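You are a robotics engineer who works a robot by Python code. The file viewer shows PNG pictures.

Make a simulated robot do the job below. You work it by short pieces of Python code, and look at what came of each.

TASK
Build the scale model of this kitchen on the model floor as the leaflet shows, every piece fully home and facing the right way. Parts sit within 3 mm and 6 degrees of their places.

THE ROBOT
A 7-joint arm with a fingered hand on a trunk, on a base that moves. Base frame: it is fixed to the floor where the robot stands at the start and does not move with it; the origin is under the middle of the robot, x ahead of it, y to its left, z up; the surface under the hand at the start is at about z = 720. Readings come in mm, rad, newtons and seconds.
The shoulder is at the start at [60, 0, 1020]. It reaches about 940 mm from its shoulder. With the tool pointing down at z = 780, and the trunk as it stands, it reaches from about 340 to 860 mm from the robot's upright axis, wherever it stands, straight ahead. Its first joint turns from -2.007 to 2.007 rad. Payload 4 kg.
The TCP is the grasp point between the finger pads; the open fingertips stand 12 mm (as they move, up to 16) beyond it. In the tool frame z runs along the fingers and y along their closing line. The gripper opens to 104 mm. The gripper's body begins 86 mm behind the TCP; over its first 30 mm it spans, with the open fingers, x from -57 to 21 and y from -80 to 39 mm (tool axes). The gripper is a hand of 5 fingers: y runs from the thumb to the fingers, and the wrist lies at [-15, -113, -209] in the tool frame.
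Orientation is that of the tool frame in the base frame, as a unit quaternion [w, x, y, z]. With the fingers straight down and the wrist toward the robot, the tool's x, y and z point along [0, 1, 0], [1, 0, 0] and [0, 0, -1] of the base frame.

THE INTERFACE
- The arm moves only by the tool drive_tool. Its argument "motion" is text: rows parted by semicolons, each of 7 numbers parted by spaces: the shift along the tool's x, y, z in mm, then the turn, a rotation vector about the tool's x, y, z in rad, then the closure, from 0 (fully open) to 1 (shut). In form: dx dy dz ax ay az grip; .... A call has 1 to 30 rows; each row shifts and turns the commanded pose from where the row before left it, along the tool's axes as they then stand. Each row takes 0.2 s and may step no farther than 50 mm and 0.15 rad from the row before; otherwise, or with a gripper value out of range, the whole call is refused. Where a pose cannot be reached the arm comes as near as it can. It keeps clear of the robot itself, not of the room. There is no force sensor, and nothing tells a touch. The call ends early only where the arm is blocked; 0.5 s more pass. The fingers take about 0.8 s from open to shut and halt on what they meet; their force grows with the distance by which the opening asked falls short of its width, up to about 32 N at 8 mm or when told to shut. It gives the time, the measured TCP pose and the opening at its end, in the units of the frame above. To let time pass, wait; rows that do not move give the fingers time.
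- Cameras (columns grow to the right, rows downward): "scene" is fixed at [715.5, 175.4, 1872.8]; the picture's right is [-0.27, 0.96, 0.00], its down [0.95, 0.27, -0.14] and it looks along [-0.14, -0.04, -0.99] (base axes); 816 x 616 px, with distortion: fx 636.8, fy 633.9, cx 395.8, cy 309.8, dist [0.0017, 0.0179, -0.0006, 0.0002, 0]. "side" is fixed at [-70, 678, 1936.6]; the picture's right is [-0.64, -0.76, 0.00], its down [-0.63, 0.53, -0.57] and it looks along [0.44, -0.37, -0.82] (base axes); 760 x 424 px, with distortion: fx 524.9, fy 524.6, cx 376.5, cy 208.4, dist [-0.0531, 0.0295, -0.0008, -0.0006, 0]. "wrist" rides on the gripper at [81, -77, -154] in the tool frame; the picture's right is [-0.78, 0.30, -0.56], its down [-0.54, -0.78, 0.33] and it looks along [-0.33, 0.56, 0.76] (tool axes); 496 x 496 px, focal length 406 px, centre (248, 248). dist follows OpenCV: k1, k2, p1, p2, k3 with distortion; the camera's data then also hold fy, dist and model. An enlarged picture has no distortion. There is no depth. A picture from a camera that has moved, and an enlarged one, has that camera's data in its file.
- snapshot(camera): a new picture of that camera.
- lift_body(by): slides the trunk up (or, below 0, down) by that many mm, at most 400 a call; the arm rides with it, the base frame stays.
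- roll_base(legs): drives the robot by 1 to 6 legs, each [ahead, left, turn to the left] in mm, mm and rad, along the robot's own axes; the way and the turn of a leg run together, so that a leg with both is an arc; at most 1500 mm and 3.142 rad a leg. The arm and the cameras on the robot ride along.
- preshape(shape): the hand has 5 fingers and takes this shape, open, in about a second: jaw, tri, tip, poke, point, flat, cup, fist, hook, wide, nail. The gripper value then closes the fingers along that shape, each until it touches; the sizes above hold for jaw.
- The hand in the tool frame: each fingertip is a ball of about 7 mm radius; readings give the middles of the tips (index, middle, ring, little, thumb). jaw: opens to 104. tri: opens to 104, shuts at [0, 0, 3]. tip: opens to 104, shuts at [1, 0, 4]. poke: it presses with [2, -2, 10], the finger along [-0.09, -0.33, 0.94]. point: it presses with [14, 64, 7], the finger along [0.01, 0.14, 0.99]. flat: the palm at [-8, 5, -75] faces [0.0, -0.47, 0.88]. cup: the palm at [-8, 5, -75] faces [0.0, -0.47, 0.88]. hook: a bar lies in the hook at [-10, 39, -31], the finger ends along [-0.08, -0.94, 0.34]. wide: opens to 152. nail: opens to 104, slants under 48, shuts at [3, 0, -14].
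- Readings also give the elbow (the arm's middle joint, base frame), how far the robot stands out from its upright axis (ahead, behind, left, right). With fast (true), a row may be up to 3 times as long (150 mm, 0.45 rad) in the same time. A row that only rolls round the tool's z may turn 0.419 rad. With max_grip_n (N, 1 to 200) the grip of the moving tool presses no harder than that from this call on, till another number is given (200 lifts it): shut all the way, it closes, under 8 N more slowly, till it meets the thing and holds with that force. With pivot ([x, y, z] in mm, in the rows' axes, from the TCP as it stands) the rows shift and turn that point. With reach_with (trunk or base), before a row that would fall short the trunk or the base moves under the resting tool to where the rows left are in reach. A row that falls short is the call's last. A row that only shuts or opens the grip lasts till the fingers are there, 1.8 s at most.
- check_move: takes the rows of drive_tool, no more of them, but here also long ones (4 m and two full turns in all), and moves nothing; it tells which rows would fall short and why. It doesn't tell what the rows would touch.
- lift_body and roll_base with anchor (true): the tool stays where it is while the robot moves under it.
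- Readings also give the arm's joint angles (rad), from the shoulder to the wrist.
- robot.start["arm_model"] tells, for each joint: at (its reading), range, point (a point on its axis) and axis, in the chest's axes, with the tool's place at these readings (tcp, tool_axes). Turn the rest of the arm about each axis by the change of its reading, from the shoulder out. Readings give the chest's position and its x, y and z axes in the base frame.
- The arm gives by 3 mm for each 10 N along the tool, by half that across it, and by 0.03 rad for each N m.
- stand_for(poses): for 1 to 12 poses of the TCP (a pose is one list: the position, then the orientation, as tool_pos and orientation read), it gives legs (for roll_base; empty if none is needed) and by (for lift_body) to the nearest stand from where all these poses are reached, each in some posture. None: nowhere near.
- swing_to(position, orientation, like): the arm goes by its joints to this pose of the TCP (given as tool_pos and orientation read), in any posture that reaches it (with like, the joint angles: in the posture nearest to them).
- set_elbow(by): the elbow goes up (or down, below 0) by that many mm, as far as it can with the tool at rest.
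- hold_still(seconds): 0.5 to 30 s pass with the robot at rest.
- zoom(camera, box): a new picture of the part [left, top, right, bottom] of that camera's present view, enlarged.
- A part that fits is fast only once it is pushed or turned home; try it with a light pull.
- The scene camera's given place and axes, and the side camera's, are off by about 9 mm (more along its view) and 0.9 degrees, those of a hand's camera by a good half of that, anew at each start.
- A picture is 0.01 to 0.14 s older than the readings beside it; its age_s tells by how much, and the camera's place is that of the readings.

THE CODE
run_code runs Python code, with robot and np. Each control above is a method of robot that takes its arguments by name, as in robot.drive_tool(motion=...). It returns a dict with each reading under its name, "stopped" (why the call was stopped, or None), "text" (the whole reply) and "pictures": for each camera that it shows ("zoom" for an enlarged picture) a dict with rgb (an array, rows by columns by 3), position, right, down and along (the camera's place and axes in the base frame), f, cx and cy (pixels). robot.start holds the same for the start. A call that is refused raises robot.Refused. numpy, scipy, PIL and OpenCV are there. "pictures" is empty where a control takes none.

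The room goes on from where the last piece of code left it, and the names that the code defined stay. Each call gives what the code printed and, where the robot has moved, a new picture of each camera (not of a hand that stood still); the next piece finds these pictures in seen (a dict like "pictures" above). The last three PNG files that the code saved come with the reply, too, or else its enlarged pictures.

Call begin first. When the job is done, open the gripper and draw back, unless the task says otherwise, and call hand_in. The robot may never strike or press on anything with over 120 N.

Request:
begin()

```text
The code runs in /workdir/runs/start0.
time: 0.0
tool_pos: [420.1, -232.4, 951.4]
orientation: [0.0, 0.708, 0.707, 0.0]
gripper_width: 103.7
shape: jaw
fingertips: [[6.6, 58.5, 3.7], [-10.7, 59.4, 4.1], [-28.1, 59.0, 0.8], [-42.7, 57.2, -19.1], [0.4, -59.0, 2.2]]
joint angles: [0.581, 0.187, -0.227, 2.007, -2.272, -0.656, 1.719]
elbow: [113.3, -37.0, 1363.7]
trunk travel left (down, up): [-600.0, 390.0]
robot x, y, heading: [-0.2, 1.6, -0.001]
stands out: [496.0, 276.0, 276.0, 298.0]
chest position: [0.7, 0.1, 1019.8]
chest axes: [[1.0, 0.0, -0.0008], [0.0, 1.0, 0.0], [0.0008, 0.0, 1.0]]
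at 0 s; pictures: scene, wrist, side
```

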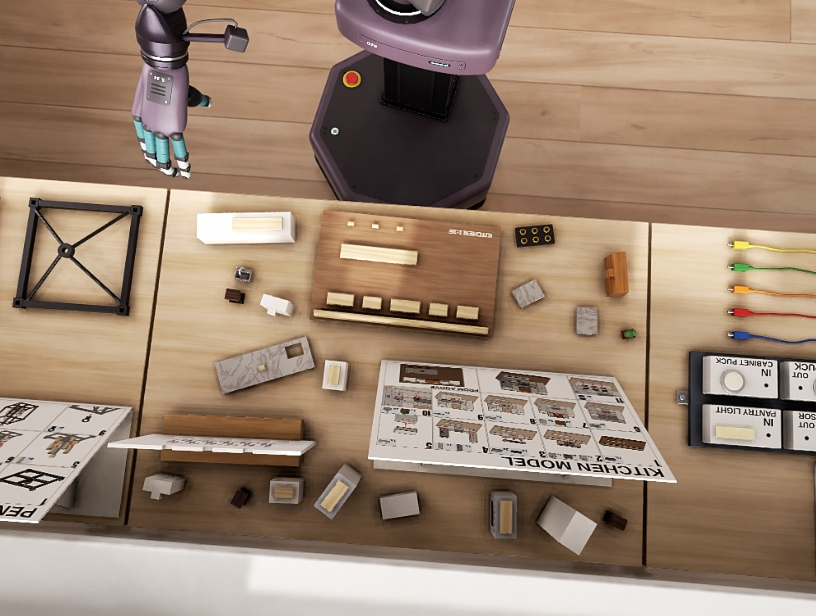

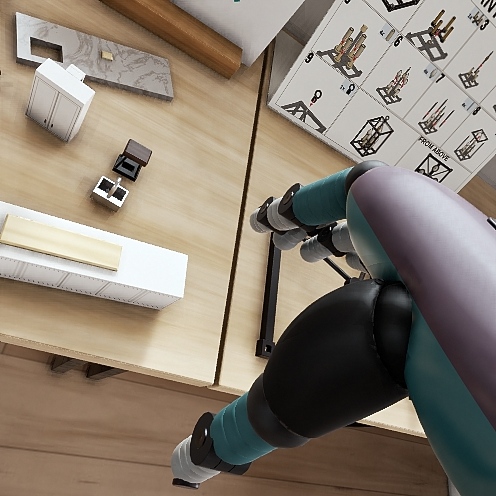

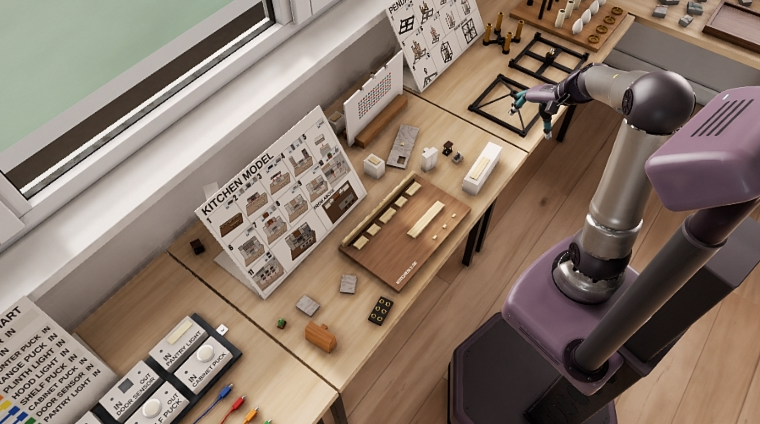

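```python
import numpy as np, cv2
from PIL import Image
print(robot.start.keys())
print(robot.start['arm_model'])
for k,v in robot.start['pictures'].items():
    print(k,{a:b for a,b in v.items() if a!='rgb'})
def save(p,name,rot=0,scale=1):
    im=Image.fromarray(p['rgb'] if isinstance(p,dict) else p)
    if rot: im=im.rotate(rot,expand=True,resample=Image.BICUBIC)
    if scale!=1: im=im.resize((int(im.width*scale),int(im.height*scale)),Image.LANCZOS)
    im.save(name)
r=robot.zoom(camera='scene',box=[360,340,690,500]); print(r['pictures']['zoom']['rgb'].shape); save(r['pictures']['zoom'],'a.png',180)
r=robot.zoom(camera='side',box=[185,95,385,305]); print(r['pictures']['zoom']['rgb'].shape); save(r['pictures']['zoom'],'b.png')
```

```text
dict_keys(['stopped', 'text', 'time', 'tool_pos', 'orientation', 'gripper_width', 'shape', 'fingertips', 'joint angles', 'elbow', 'trunk travel left (down, up)', 'robot x, y, heading', 'stands out', 'chest position', 'chest axes', 'pictures', 'arm_model'])
{'at': [0.58067, 0.18605, -0.22689, 2.00678, -2.27312, -0.65642, 1.71845], 'range': [[-1.95477, 1.95477], [-0.31416, 2.70526], [-2.56563, 2.56563], [0.03491, 2.6529], [-2.86234, 2.86234], [-2.00713, 2.00713], [-3.00197, 3.00197]], 'point': [[59.3, 0.0, -99.8], [59.2, 0.0, 0.2], [75.4, -10.6, 103.4], [113.1, -35.5, 344.2], [174.5, -103.1, 279.4], [305.2, -246.9, 141.9], [347.4, -246.9, 86.0]], 'axis': [[0.0008, 0.0, -1.0], [0.5486, 0.8361, 0.0004], [0.1538, -0.1014, 0.9829], [0.7194, 0.6934, -0.0411], [0.549, -0.6039, -0.5779], [-0.7895, -0.1478, -0.5957], [0.6023, -0.0004, -0.7983]], 'slides': [False, False, False, False, False, False, False], 'tcp': [418.8, -232.0, -67.3], 'tool_axes': [[-0.0003, 1.0, -0.0007], [1.0, 0.0003, 0.0006], [0.0006, -0.0007, -1.0]]}
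scene {'position': array([ 715.5,  175.4, 1872.8]), 'right': array([-0.2708,  0.9626,  0.    ]), 'down': array([ 0.9525,  0.2679, -0.1445]), 'along': array([-0.1391, -0.0391, -0.9895]), 'f': 636.8, 'cx': 395.8, 'cy': 309.8, 'fy': 633.9, 'dist': array([ 0.0017,  0.0179, -0.0006,  0.0002,  0.    ]), 'model': 'radial', 'age_s': 0.08}
wrist {'position': array([ 343.5, -149.7, 1105.9]), 'right': array([ 0.2966, -0.7754,  0.5575]), 'down': array([-0.7775, -0.5351, -0.3306]), 'along': array([ 0.5546, -0.3354, -0.7615]), 'f': 406.0, 'cx': 248.0, 'cy': 248.0, 'age_s': 0.051}
side {'position': array([ -70. ,  678. , 1936.6]), 'right': array([-0.6445, -0.7646,  0.    ]), 'down': array([-0.6256,  0.5273, -0.575 ]), 'along': array([ 0.4397, -0.3706, -0.8182]), 'f': 524.9, 'cx': 376.5, 'cy': 208.4, 'fy': 524.6, 'dist': array([-0.0531,  0.0295, -0.0008, -0.0006,  0.    ]), 'model': 'radial', 'age_s': 0.12}
(612, 816, 3)
(422, 760, 3)
at 0 s; pictures: a.png, b.png
```

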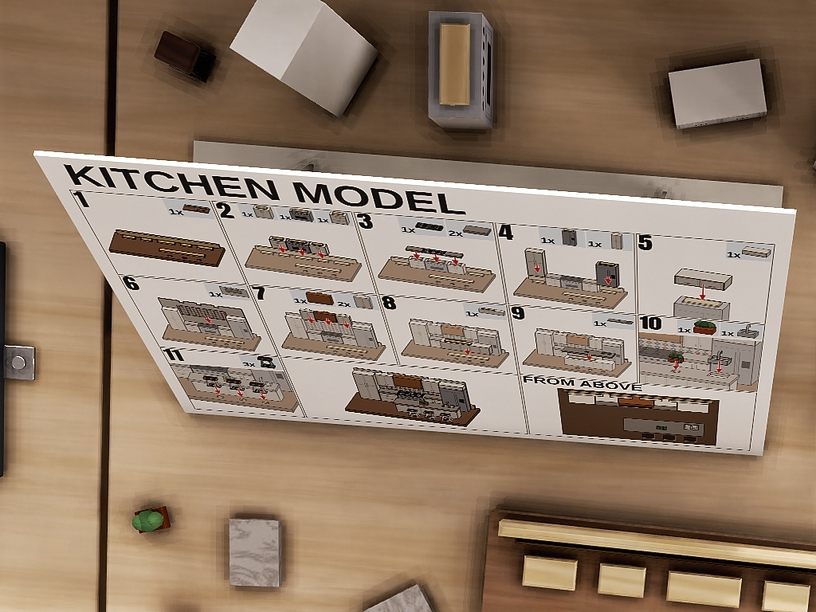

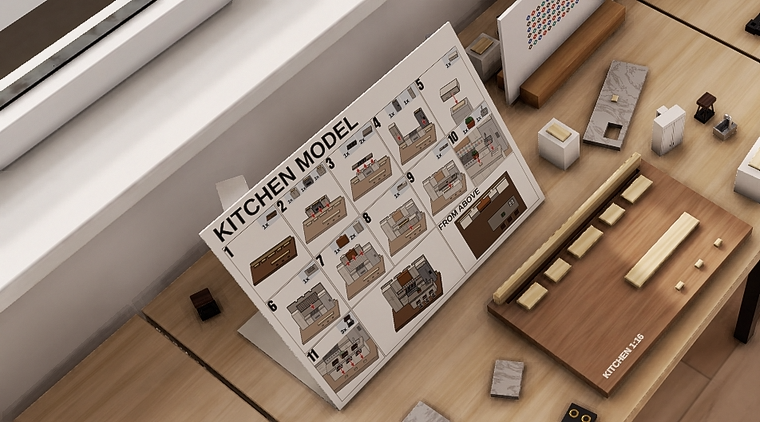

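```python
def Z(cam,box):
    return robot.zoom(camera=cam,box=list(box))['pictures']['zoom']
p=Z('scene',[560,380,696,482]); print({a:b for a,b in p.items() if a!='rgb'}); save(p,'a.png',180,1.5)
p=Z('scene',[460,370,596,472]); save(p,'b.png',180,1.5)
p=Z('scene',[365,355,501,457]); save(p,'c.png',180,1.5)
```

```text
{'position': array([ 715.5,  175.4, 1872.8]), 'right': array([-0.2708,  0.9626,  0.    ]), 'down': array([ 0.9525,  0.2679, -0.1445]), 'along': array([-0.1391, -0.0391, -0.9895]), 'f': 3800.7, 'cx': -976.4, 'cy': -420.7, 'age_s': 0.08}
at 0 s; pictures: a.png, b.png, c.png
```

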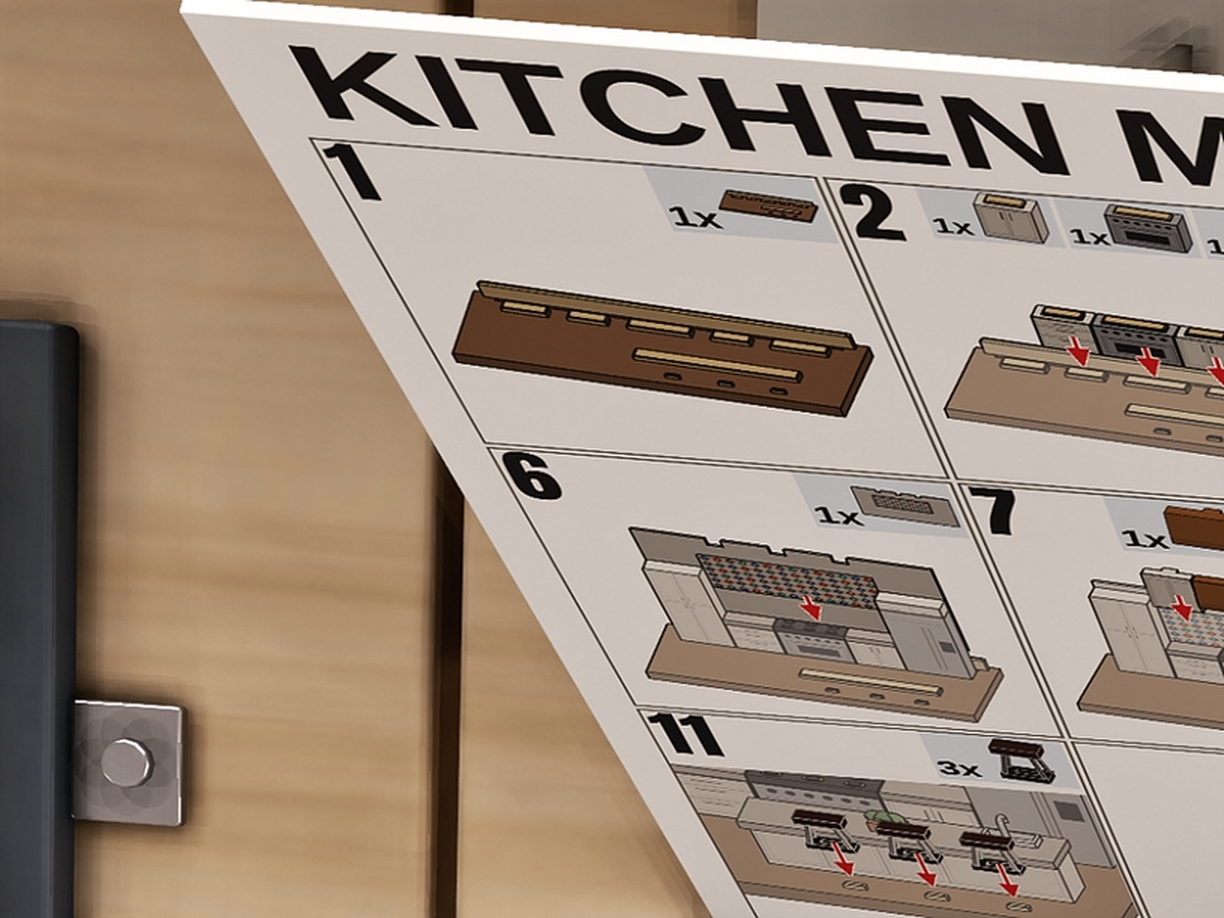

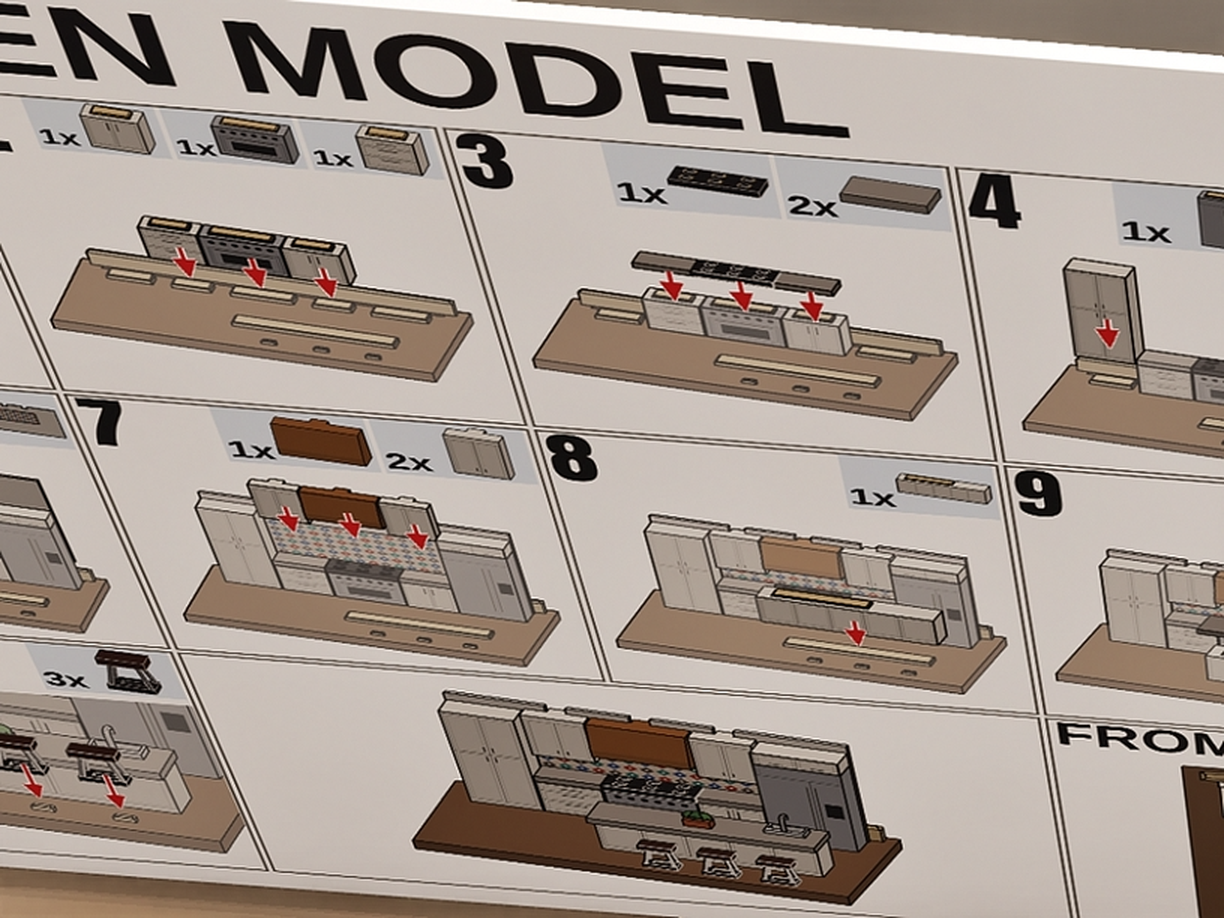

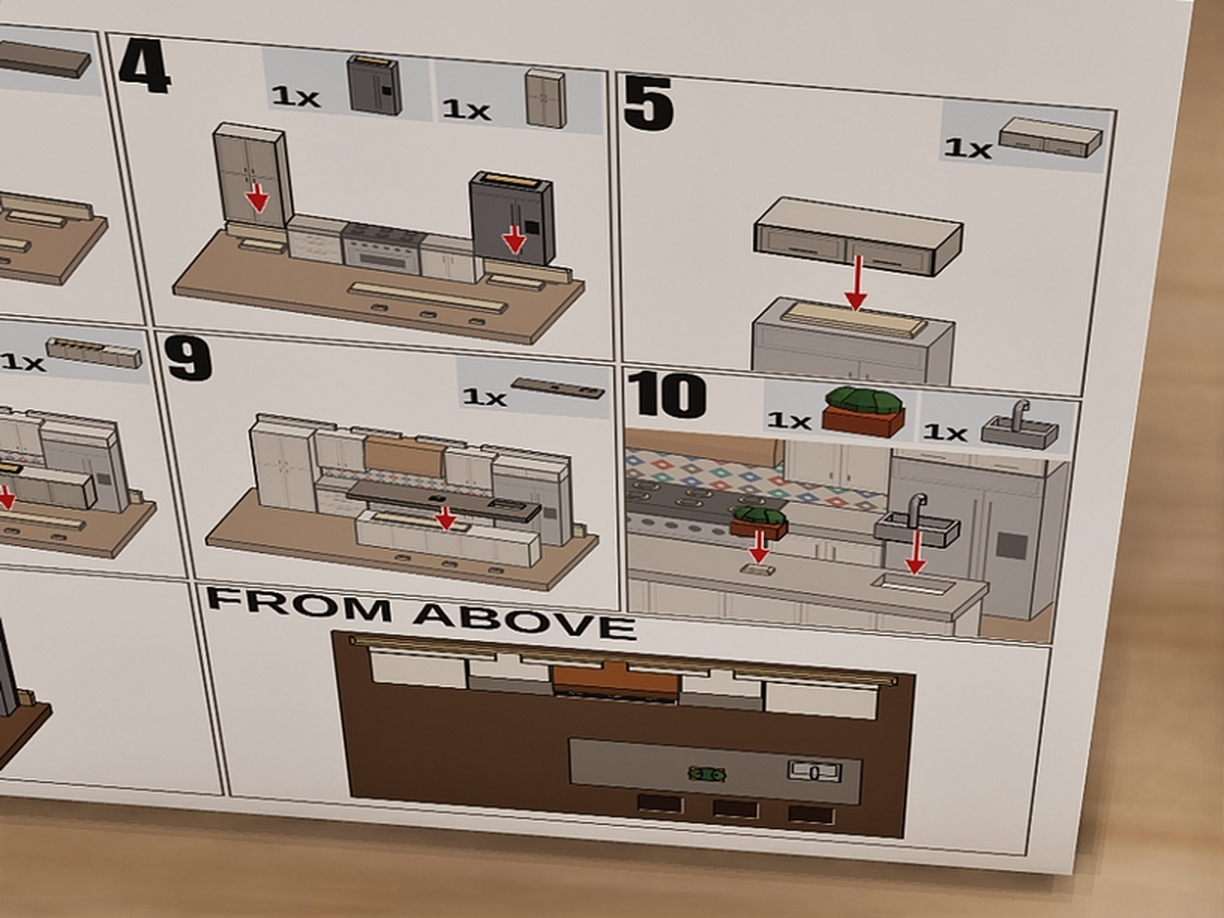

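```python
p=Z('scene',[180,200,340,320]); save(p,'a.png',180,1.5)
p=Z('scene',[200,310,360,430]); save(p,'b.png',180,1.5)
p=Z('scene',[500,215,660,345]); save(p,'c.png',180,1.5)
```

```text
at 0 s; pictures: a.png, b.png, c.png
```

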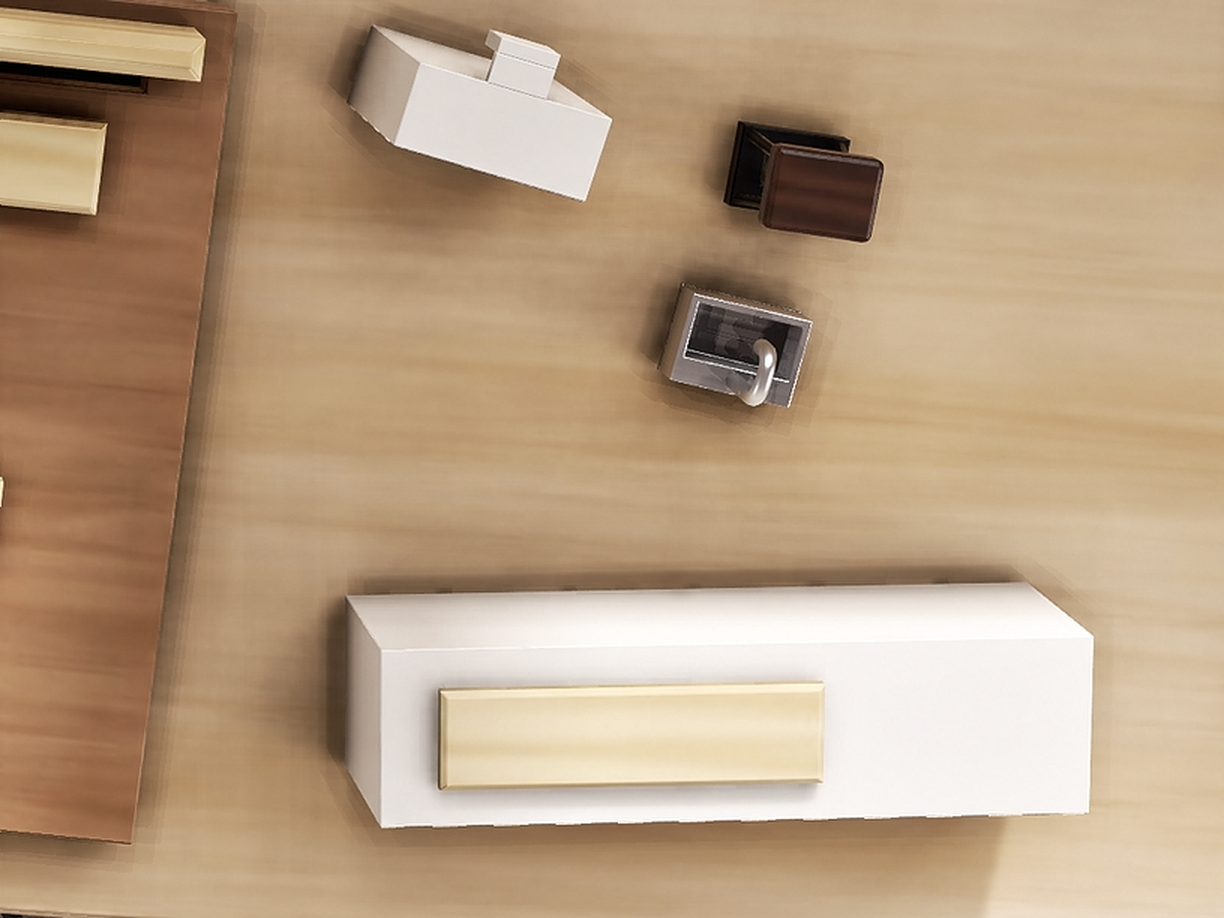

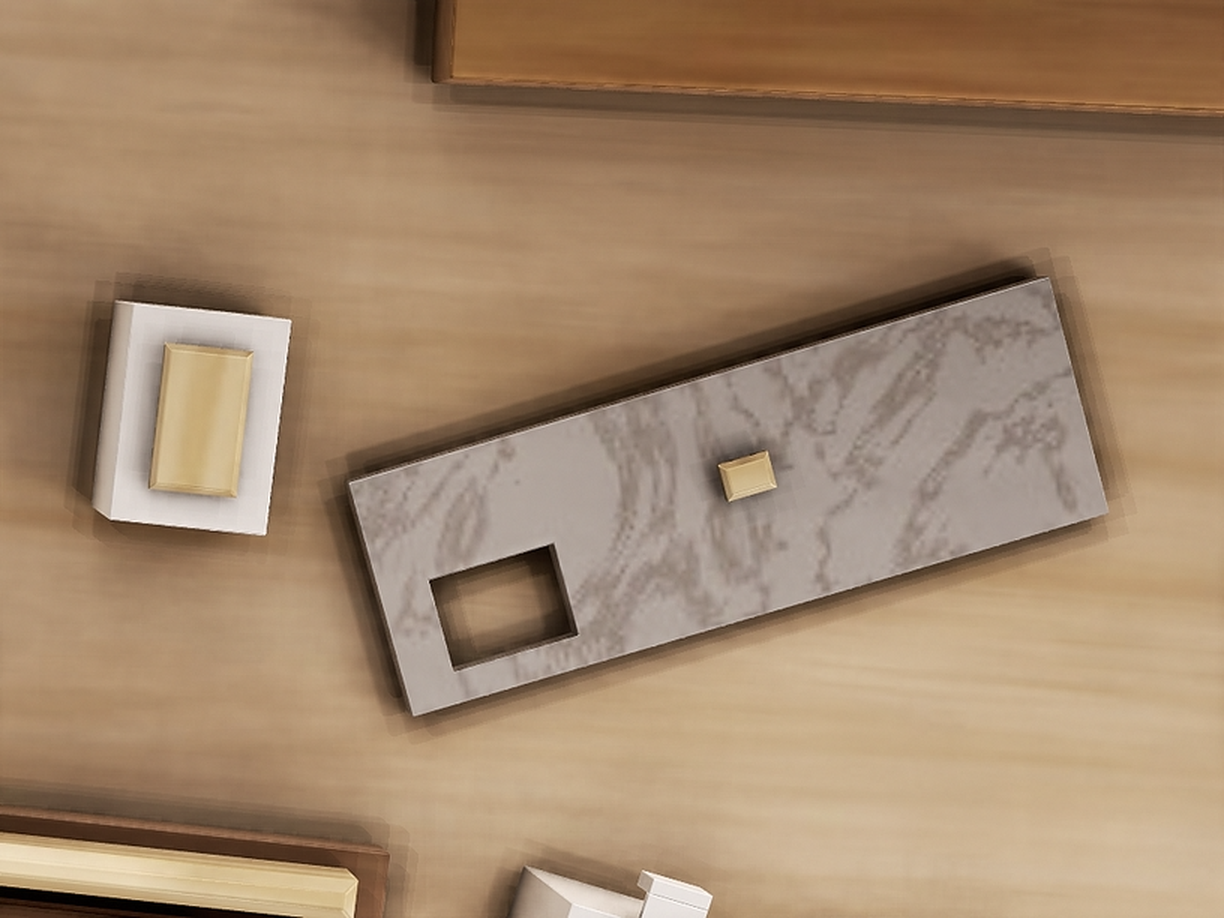

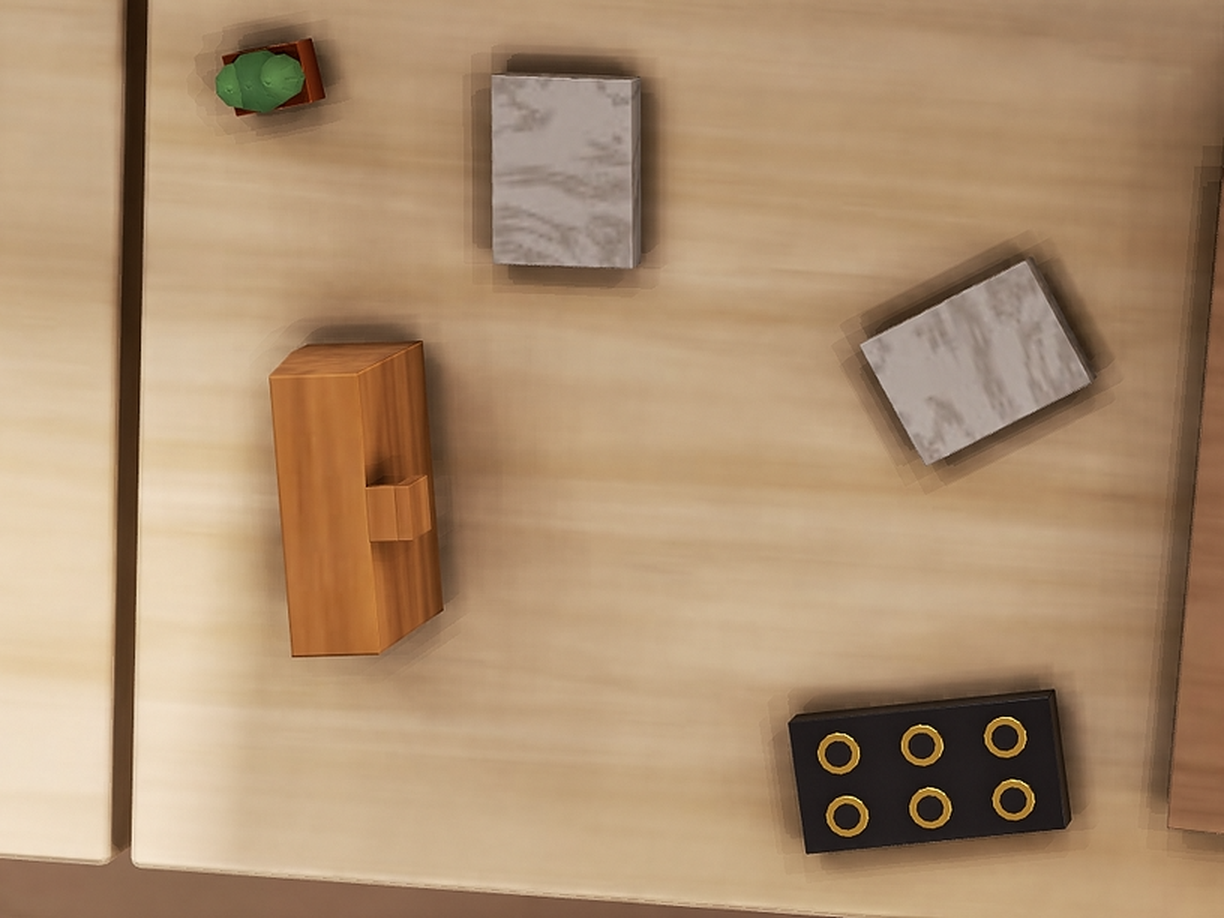

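```python
p=Z('scene',[120,410,280,530]); save(p,'a.png',180,1.5)
p=Z('scene',[260,420,430,545]); save(p,'b.png',180,1.5)
p=Z('scene',[475,455,635,575]); save(p,'c.png',180,1.5)
```

```text
at 0 s; pictures: a.png, b.png, c.png
```

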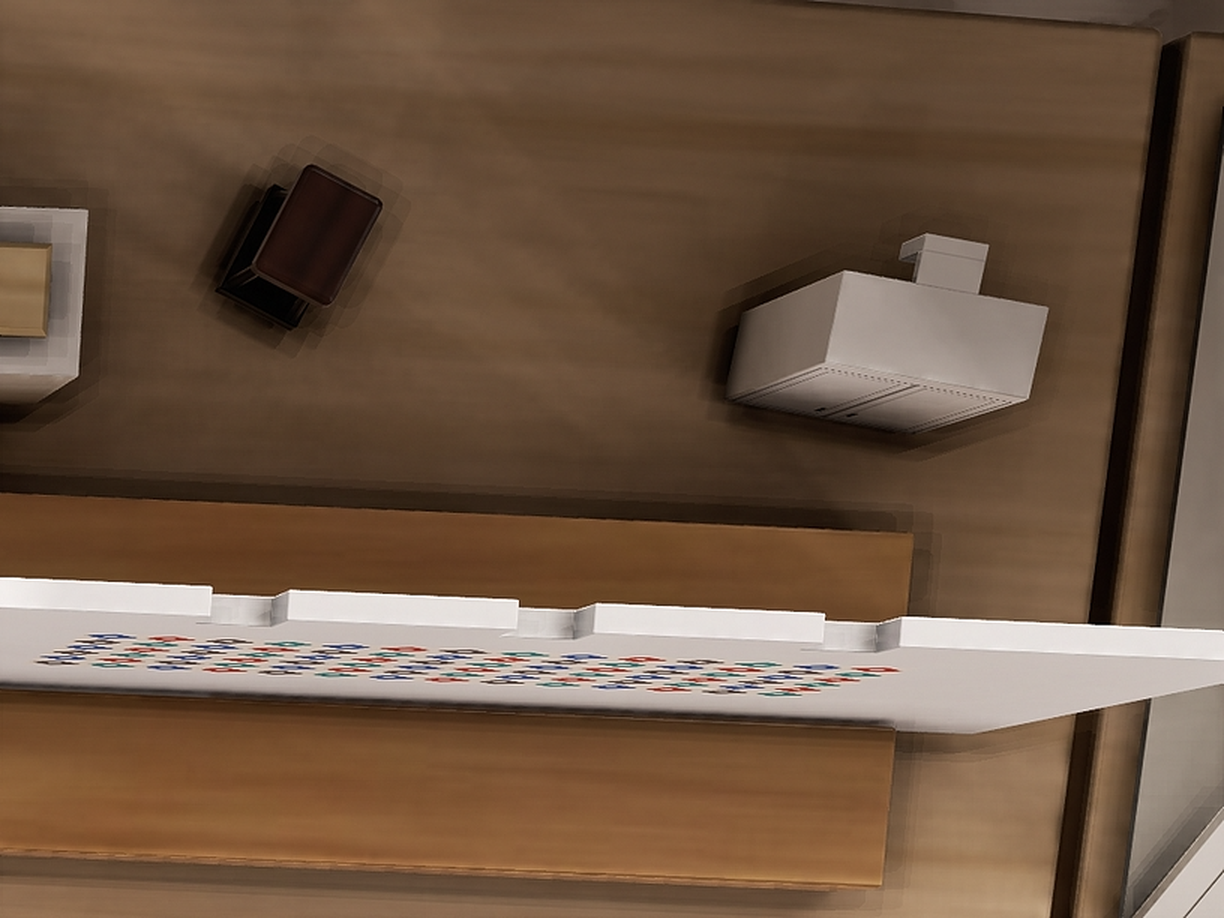

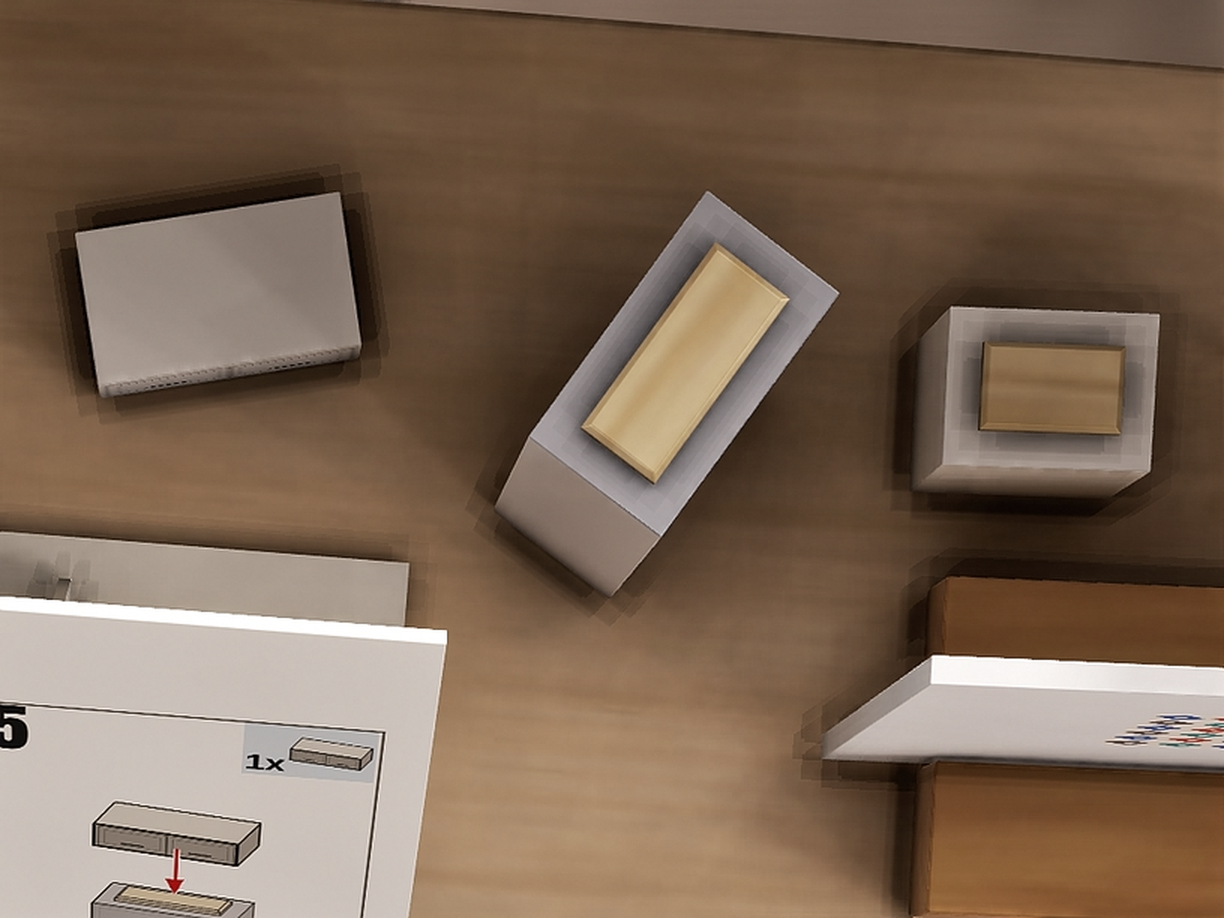

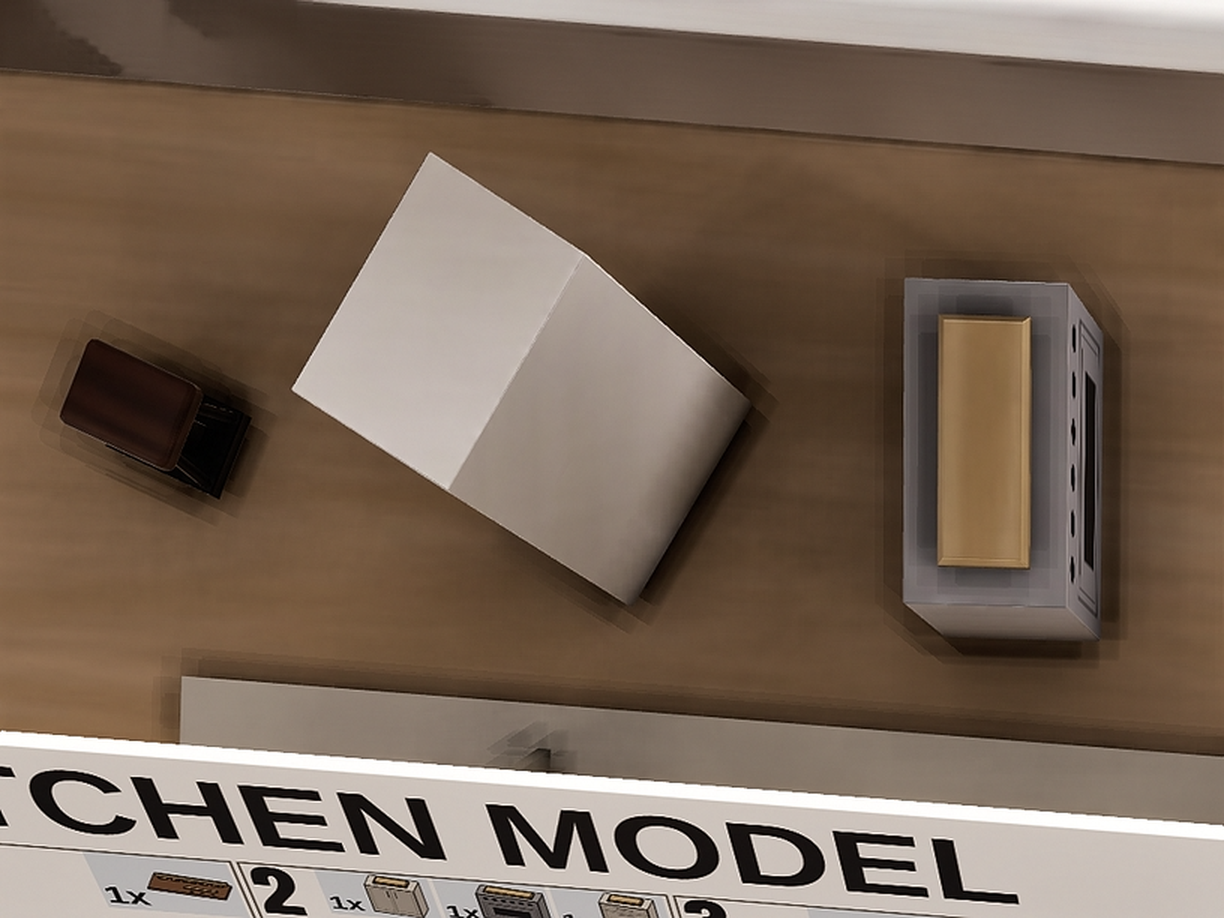

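```python
p=Z('scene',[305,195,510,345]); save(p,'a.png',180,1.5)
p=Z('side',[320,50,450,150]); save(p,'b.png',0,1.7)
p=Z('side',[355,115,515,205]); save(p,'c.png',0,1.7)
```

```text
at 0 s; pictures: a.png, b.png, c.png
```

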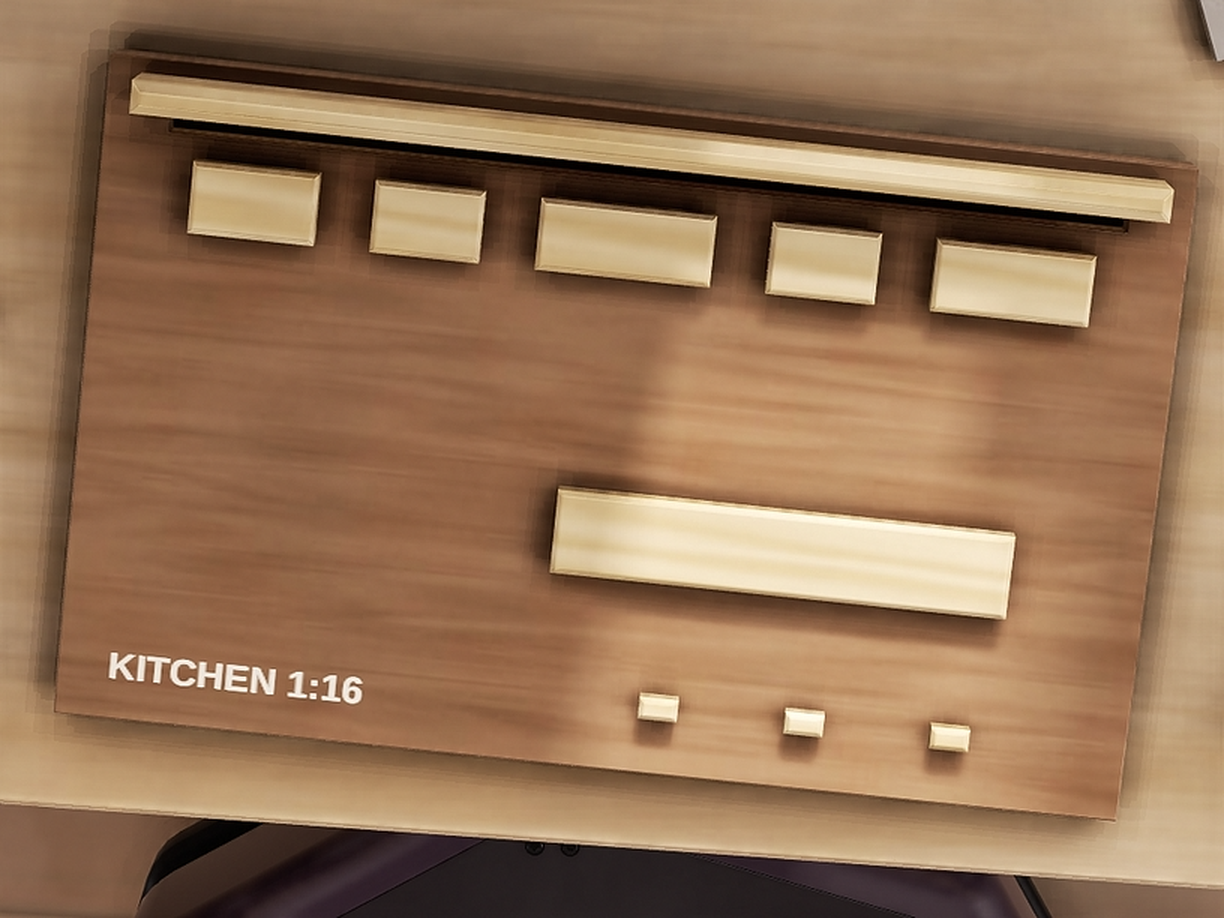

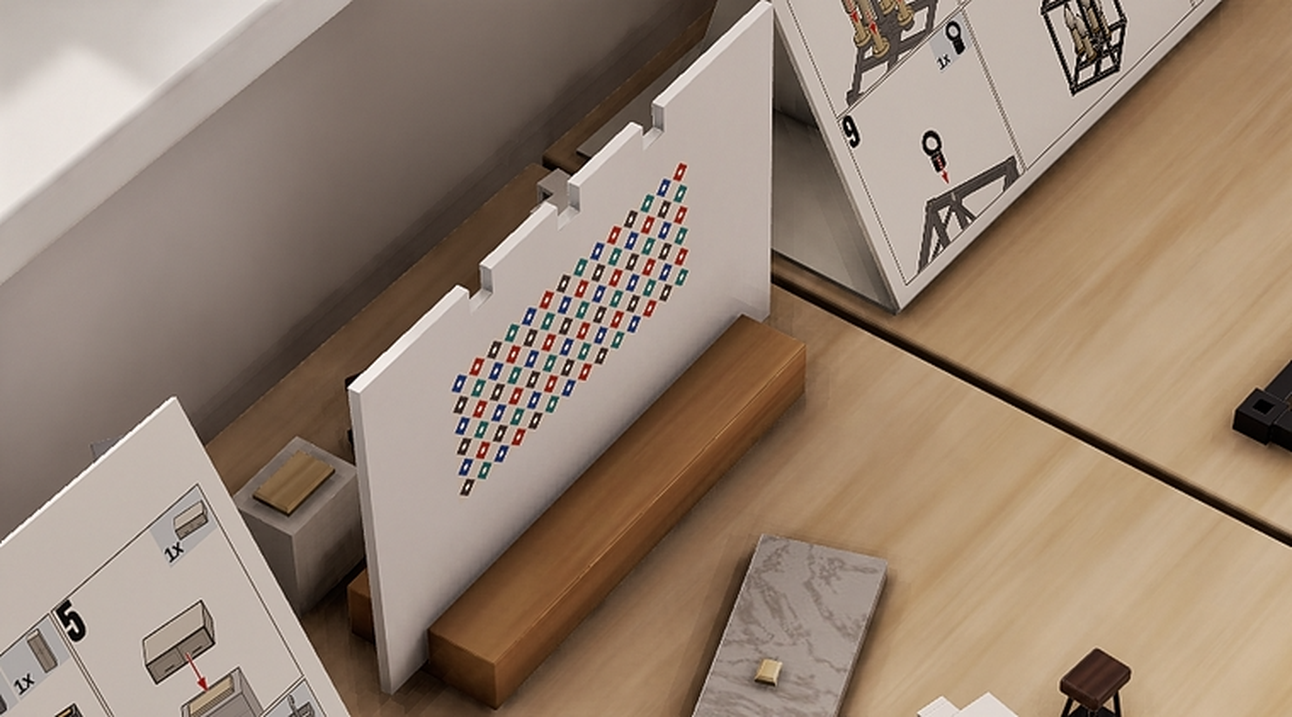

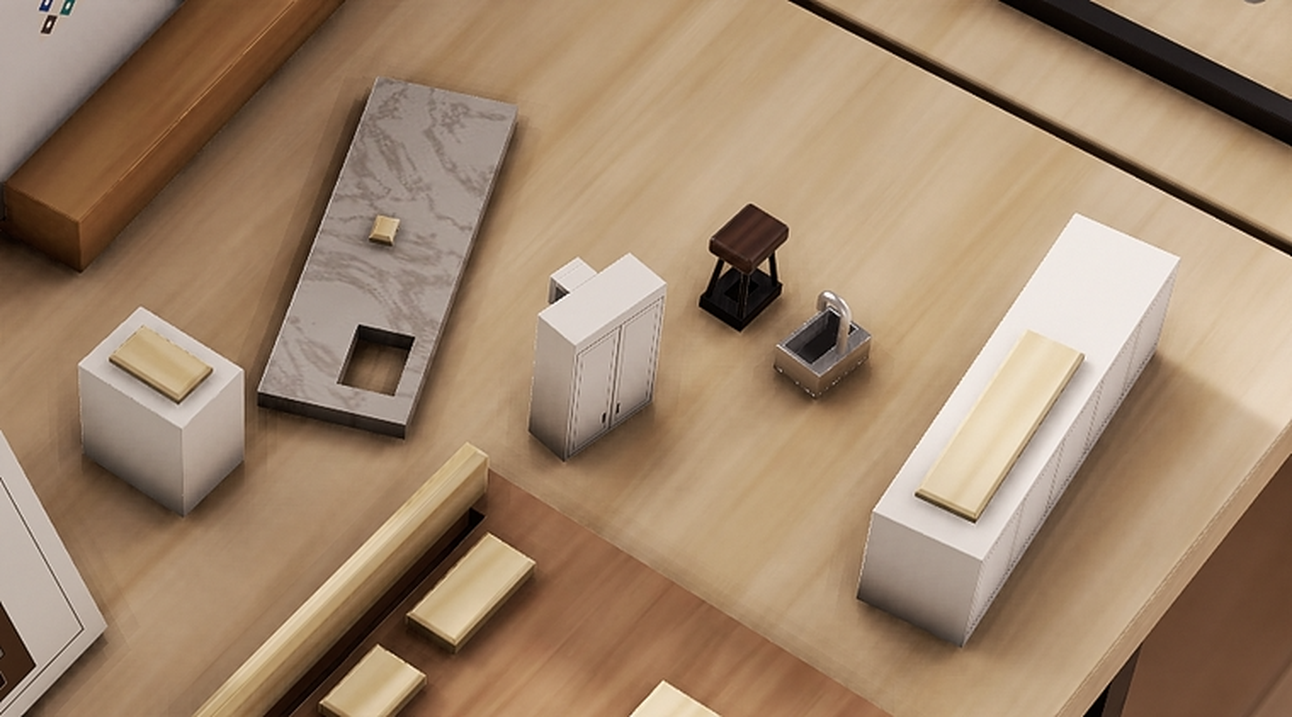

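```python
import time, os, pickle
print(os.getcwd(), os.cpu_count())
from scipy.spatial.transform import Rotation as Rot
from scipy.optimize import least_squares
from PIL import ImageDraw
np.set_printoptions(precision=2,suppress=True,linewidth=160)
def camR(p):
    R=np.array([p['right'],p['down'],p['along']],float).T
    u,s,vt=np.linalg.svd(R); return u@vt
def proj0(p,X,R=None,t=None):
    R=camR(p) if R is None else R; t=np.array(p['position']) if t is None else t
    X=np.atleast_2d(X); c=(X-t)@R
    x=c[:,0]/c[:,2]; y=c[:,1]/c[:,2]
    if p.get('dist') is not None:
        k1,k2,p1,p2,k3=p['dist']; r2=x*x+y*y; d=1+k1*r2+k2*r2**2+k3*r2**3
        x,y=x*d+2*p1*x*y+p2*(r2+2*x*x), y*d+p1*(r2+2*y*y)+2*p2*x*y
    return np.stack([p['f']*x+p['cx'],p.get('fy',p['f'])*y+p['cy']],1)
S0=robot.start['pictures']
def ortho0(p,x0,x1,y0,y1,z,s):
    xs=np.arange(x1,x0,-1/s); ys=np.arange(y1,y0,-1/s)
    X,Y=np.meshgrid(xs,ys,indexing='ij')
    uv=proj0(p,np.stack([X.ravel(),Y.ravel(),np.full(X.size,z)],1)).astype(np.float32)
    im=cv2.remap(p['rgb'],uv[:,0].reshape(X.shape),uv[:,1].reshape(X.shape),cv2.INTER_CUBIC)
    im=Image.fromarray(im); d=ImageDraw.Draw(im)
    for x in range(int(np.ceil(x0/100))*100,x1,100):
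        d.line([(0,(x1-x)*s),(im.width,(x1-x)*s)],fill=(0,255,255)); d.text((2,(x1-x)*s),str(x),fill=(255,0,0))
    for y in range(int(np.ceil(y0/100))*100,y1,100):
        d.line([((y1-y)*s,0),((y1-y)*s,im.height)],fill=(0,255,255)); d.text(((y1-y)*s,2),str(y),fill=(255,0,0))
    return im
ortho0(S0['scene'],200,1150,-450,650,720,1.1).save('a.png')
p=Z('side',[260,225,420,365]); save(p,'b.png',0,1.7)
p=Z('side',[195,105,375,300]); 
```

```text
/workdir/runs/start0 2
at 0 s; pictures: a.png, b.png
```

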